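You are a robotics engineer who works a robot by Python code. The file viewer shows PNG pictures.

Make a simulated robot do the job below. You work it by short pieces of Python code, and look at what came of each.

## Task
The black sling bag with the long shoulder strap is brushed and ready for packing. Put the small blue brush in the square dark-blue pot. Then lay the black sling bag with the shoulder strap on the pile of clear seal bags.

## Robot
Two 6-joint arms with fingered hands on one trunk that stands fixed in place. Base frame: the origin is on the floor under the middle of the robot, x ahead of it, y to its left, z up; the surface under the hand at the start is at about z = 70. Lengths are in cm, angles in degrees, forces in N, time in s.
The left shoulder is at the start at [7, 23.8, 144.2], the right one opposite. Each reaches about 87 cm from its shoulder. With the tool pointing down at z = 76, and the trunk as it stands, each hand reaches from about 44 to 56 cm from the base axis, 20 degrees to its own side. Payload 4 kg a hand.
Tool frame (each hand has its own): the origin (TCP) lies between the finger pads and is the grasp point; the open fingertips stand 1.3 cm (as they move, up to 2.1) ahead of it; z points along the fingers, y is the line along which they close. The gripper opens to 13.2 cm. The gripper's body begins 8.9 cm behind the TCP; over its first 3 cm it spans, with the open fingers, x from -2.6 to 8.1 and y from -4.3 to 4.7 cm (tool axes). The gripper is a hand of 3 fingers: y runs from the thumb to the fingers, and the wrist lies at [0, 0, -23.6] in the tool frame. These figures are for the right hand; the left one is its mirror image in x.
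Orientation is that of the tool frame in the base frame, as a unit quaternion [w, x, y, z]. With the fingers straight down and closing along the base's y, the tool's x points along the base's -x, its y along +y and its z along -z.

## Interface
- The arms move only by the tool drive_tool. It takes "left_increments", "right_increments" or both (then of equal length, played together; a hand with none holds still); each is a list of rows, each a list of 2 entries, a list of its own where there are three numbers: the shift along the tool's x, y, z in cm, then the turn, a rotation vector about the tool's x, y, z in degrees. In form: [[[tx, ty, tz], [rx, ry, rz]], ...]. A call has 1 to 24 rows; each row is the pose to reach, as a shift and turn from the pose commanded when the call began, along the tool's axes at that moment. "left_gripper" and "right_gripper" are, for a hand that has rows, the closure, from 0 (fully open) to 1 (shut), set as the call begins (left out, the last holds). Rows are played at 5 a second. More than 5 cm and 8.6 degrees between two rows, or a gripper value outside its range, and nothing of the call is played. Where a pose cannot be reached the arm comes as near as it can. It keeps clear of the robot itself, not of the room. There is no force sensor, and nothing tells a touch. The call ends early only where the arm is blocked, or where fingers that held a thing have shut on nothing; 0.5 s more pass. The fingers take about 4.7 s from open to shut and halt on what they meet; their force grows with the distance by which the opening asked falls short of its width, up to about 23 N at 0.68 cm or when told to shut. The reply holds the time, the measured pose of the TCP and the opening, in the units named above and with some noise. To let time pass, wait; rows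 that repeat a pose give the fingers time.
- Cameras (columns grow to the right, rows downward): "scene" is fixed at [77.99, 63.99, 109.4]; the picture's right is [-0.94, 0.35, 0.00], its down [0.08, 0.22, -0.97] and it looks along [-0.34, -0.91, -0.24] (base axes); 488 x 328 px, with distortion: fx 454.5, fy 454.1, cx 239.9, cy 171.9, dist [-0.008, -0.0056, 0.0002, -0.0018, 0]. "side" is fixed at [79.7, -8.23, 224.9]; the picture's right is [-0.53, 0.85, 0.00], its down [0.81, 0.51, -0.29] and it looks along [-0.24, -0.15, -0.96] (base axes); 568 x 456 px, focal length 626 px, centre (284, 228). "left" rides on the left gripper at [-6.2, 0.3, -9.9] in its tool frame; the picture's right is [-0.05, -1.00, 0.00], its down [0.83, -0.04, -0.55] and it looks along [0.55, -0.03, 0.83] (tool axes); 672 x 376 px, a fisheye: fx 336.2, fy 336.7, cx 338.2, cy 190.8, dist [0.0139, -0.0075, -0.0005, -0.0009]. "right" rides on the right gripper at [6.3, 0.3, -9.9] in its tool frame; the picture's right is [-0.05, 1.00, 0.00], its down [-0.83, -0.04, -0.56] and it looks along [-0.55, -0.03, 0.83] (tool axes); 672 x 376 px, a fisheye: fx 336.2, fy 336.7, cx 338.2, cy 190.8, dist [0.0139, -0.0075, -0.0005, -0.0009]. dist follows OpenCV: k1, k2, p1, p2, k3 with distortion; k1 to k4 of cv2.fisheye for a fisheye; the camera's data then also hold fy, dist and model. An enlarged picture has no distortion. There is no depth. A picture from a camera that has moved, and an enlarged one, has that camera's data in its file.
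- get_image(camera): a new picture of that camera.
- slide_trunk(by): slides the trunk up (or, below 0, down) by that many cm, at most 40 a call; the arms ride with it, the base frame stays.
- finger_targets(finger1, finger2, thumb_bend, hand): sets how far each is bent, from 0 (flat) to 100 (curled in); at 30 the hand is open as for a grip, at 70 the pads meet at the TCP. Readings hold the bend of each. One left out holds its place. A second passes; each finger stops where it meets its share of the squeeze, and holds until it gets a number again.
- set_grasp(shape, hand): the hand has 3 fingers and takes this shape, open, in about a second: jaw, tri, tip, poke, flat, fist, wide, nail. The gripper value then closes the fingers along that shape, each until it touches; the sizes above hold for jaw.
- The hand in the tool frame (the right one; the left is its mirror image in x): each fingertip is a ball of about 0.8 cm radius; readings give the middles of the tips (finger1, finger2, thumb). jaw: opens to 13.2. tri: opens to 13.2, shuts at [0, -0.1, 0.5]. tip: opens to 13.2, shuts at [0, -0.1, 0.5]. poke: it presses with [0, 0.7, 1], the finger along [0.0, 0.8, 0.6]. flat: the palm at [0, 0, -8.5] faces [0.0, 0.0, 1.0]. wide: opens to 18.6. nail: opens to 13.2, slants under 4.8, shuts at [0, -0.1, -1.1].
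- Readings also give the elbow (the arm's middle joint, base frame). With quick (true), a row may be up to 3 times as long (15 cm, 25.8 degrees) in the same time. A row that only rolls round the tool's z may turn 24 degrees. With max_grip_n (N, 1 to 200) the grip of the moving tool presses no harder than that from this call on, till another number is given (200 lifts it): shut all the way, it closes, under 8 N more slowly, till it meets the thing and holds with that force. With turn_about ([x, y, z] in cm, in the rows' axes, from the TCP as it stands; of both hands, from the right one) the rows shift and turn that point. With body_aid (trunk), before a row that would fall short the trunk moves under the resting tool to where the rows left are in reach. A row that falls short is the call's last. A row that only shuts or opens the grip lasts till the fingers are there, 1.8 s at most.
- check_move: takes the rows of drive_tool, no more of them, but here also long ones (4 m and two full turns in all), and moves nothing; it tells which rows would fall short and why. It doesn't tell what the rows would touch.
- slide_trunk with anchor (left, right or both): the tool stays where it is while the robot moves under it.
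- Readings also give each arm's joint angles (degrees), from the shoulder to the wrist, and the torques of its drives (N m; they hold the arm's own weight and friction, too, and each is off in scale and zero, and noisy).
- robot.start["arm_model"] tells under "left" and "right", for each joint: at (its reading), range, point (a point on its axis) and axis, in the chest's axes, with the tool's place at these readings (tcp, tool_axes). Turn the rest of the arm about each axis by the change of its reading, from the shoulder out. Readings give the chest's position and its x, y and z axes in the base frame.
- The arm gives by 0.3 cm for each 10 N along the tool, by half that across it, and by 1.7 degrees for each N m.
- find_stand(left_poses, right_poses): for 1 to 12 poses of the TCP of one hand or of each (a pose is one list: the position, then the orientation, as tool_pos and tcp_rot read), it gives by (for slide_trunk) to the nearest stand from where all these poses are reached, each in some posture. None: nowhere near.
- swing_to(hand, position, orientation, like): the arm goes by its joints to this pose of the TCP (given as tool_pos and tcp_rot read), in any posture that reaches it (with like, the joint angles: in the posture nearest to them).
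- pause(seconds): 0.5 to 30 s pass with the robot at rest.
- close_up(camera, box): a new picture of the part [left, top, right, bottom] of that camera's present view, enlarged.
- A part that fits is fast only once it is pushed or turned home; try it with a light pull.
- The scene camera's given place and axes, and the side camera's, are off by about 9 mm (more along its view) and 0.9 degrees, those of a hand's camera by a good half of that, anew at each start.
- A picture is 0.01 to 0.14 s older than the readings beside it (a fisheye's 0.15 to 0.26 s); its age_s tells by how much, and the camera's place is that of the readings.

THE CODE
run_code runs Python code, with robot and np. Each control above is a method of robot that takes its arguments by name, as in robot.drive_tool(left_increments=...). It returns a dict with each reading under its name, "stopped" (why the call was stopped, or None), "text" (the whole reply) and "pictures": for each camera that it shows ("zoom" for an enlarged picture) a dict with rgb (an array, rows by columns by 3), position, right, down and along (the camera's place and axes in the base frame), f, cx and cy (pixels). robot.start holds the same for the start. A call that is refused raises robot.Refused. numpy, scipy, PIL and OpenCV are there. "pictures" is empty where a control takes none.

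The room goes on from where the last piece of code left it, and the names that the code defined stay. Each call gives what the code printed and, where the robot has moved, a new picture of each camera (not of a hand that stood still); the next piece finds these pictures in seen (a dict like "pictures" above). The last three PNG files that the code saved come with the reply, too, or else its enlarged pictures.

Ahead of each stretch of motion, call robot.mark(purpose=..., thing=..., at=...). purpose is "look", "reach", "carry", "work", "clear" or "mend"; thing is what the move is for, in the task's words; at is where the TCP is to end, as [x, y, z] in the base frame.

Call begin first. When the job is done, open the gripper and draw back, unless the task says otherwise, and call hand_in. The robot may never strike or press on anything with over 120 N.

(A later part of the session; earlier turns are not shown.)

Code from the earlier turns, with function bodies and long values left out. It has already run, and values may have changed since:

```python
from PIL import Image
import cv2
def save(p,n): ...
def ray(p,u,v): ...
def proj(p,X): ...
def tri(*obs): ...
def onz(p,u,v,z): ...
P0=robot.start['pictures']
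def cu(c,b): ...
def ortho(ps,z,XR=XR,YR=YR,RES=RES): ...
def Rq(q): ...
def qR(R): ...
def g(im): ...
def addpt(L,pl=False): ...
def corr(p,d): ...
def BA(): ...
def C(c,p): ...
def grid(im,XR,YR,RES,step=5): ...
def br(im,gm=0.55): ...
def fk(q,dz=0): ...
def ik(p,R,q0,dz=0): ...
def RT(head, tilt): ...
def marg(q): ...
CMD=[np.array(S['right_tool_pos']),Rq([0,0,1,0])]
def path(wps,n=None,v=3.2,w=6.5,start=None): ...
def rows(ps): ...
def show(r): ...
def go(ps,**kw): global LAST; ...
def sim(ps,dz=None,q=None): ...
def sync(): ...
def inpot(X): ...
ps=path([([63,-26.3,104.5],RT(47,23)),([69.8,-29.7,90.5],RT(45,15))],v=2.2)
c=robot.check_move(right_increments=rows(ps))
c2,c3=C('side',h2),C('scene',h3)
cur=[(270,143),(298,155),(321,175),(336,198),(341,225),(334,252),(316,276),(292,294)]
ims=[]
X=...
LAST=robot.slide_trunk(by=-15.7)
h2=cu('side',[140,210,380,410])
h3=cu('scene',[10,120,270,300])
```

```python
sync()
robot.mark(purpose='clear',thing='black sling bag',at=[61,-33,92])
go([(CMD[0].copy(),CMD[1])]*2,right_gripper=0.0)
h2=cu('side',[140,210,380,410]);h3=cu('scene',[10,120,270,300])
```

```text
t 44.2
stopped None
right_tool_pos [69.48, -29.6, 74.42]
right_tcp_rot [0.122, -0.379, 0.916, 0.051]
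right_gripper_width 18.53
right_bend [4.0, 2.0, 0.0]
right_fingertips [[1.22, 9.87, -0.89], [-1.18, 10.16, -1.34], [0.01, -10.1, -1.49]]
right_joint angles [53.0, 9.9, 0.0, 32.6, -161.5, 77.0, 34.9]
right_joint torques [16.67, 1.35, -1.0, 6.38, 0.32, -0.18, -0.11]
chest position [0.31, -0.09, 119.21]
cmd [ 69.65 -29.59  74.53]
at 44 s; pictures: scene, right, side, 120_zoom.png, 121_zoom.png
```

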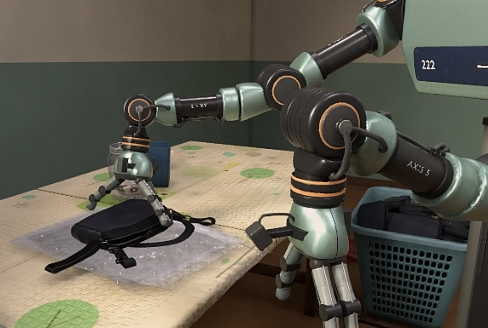

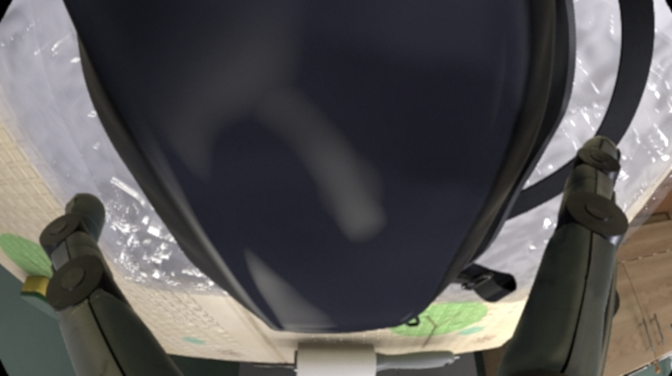

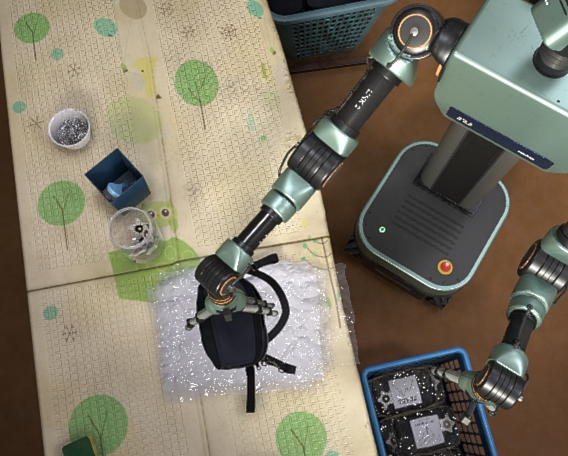

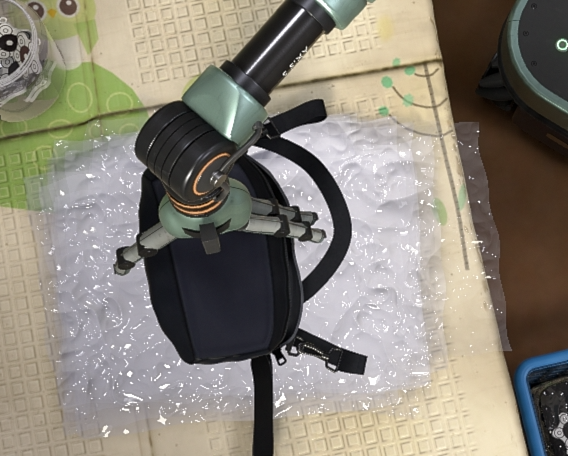

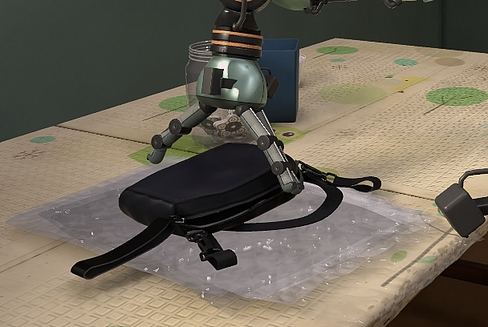

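```python
sync()
ps=path([([68,-30.7,82],RT(45,16)),([57,-37,92],RT(45,20))],v=3)
q=sim(ps)
c=robot.check_move(right_increments=rows(ps));print(c['text'])
if 'short' not in c['text']:
    go(ps)
    h2=cu('side',[40,90,400,420]);h3=cu('scene',[10,120,270,300])
    a=robot.get_image(camera='side')['pictures']['side']['rgb']
    save(h2,'a.png');save(h3,'b.png')
    Image.fromarray(((a.astype(int)+P0['side']['rgb'])//2).astype(np.uint8)).resize((1136,912)).save('c.png')
```

```text
[ 69.42 -29.68  75.58] [  52.22    9.84    0.     36.45 -161.82   80.06   35.94] 0.0
[ 69.15 -29.89  77.63] [  50.66   10.46    0.     42.87 -161.2    84.66   37.19] 0.0
[ 68.59 -30.29  80.12] [  49.06   11.49    0.     50.04 -160.04   89.89   38.58] 0.0
[ 67.9  -30.77  82.26] [  47.8    12.69    0.     55.91 -158.57   94.16   39.75] 0.0
[ 66.95 -31.38  84.2 ] [  46.37   14.23    0.     61.62 -156.6    98.05   40.97] 0.0
[ 65.65 -32.16  86.04] [  44.57   16.3     0.     67.66 -153.88  101.8    42.44] 0.0
[ 64.03 -33.09  87.76] [  42.45   19.02    0.     73.83 -150.25  105.19   44.28] 0.0
[ 62.1  -34.18  89.31] [  39.99   22.52    0.     79.96 -145.53  107.92   46.6 ] 0.0
[ 59.91 -35.4   90.67] [  37.06   27.03    0.     85.96 -139.51  109.62   49.46] 0.0
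[ 58.07 -36.41  91.57] [  34.41   31.32    0.     90.36 -133.97  109.88   52.01] 0.0
[ 57. -37.  92.] [  32.72   34.08    0.     92.72 -130.52  109.5    53.52] 0.0
every row is in reach
right fingertips at the last pose, as now bent (base frame): [[49.2, -31.2, 92.4], [50.4, -29.4, 93.7], [64.0, -44.6, 93.5]]
t 47.6
stopped None
right_tool_pos [57.24, -37.1, 92.04]
right_tcp_rot [0.159, -0.379, 0.909, 0.067]
right_gripper_width 18.48
right_bend [4.0, 3.0, 0.0]
right_fingertips [[1.22, 9.87, -0.89], [-1.28, 10.11, -1.15], [0.01, -10.1, -1.49]]
right_joint angles [32.7, 34.2, 0.0, 92.3, -130.5, 109.3, 53.0]
right_joint torques [12.01, 6.44, -0.62, 4.45, 0.25, -0.21, -0.16]
chest position [0.26, -0.14, 119.21]
cmd [ 57. -37.  92.]
at 48 s; pictures: scene, right, side, a.png, b.png, c.png
```

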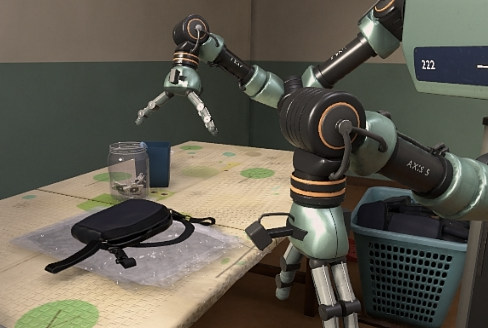

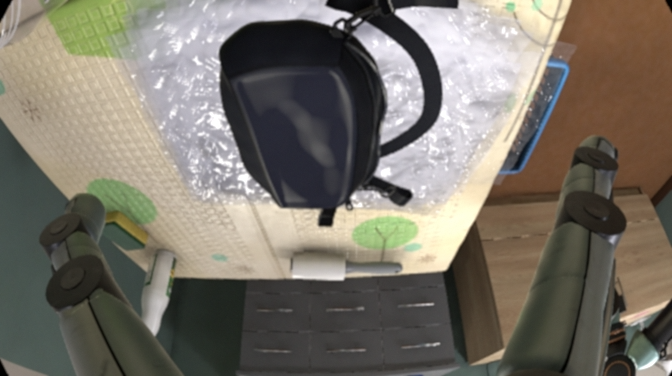

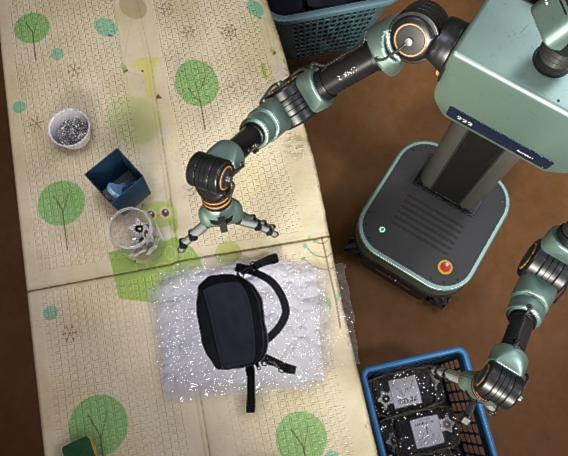

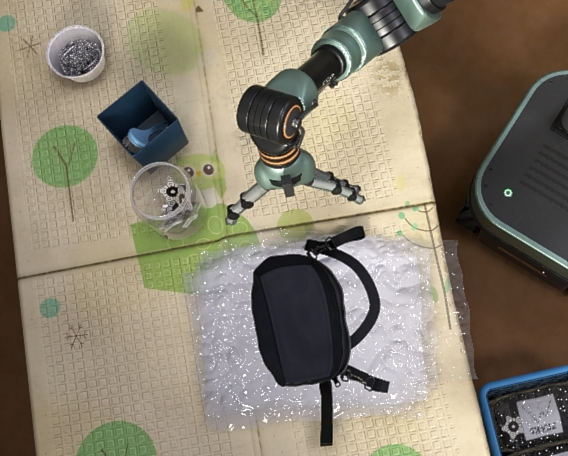

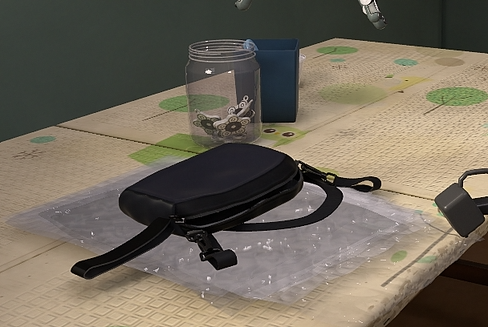

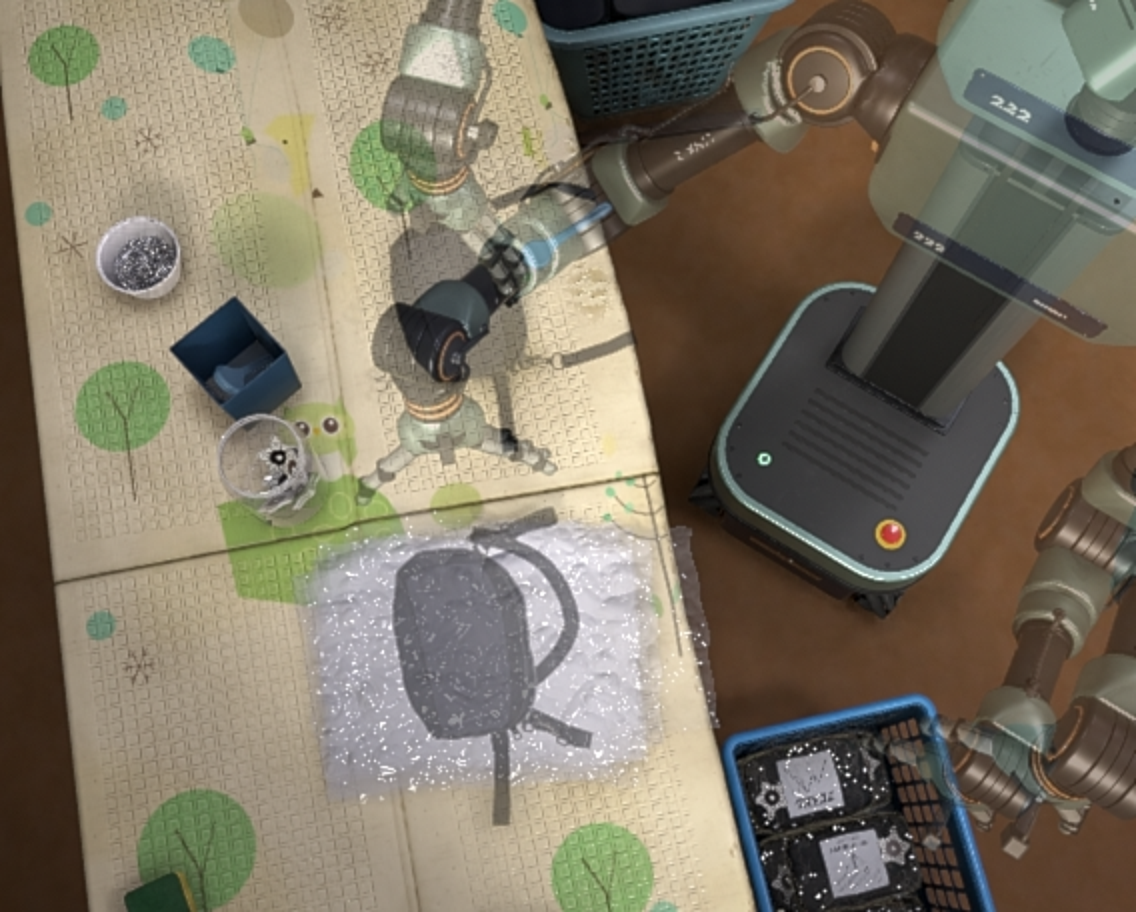

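Request:
hand_in()

```text
Handed in.
```

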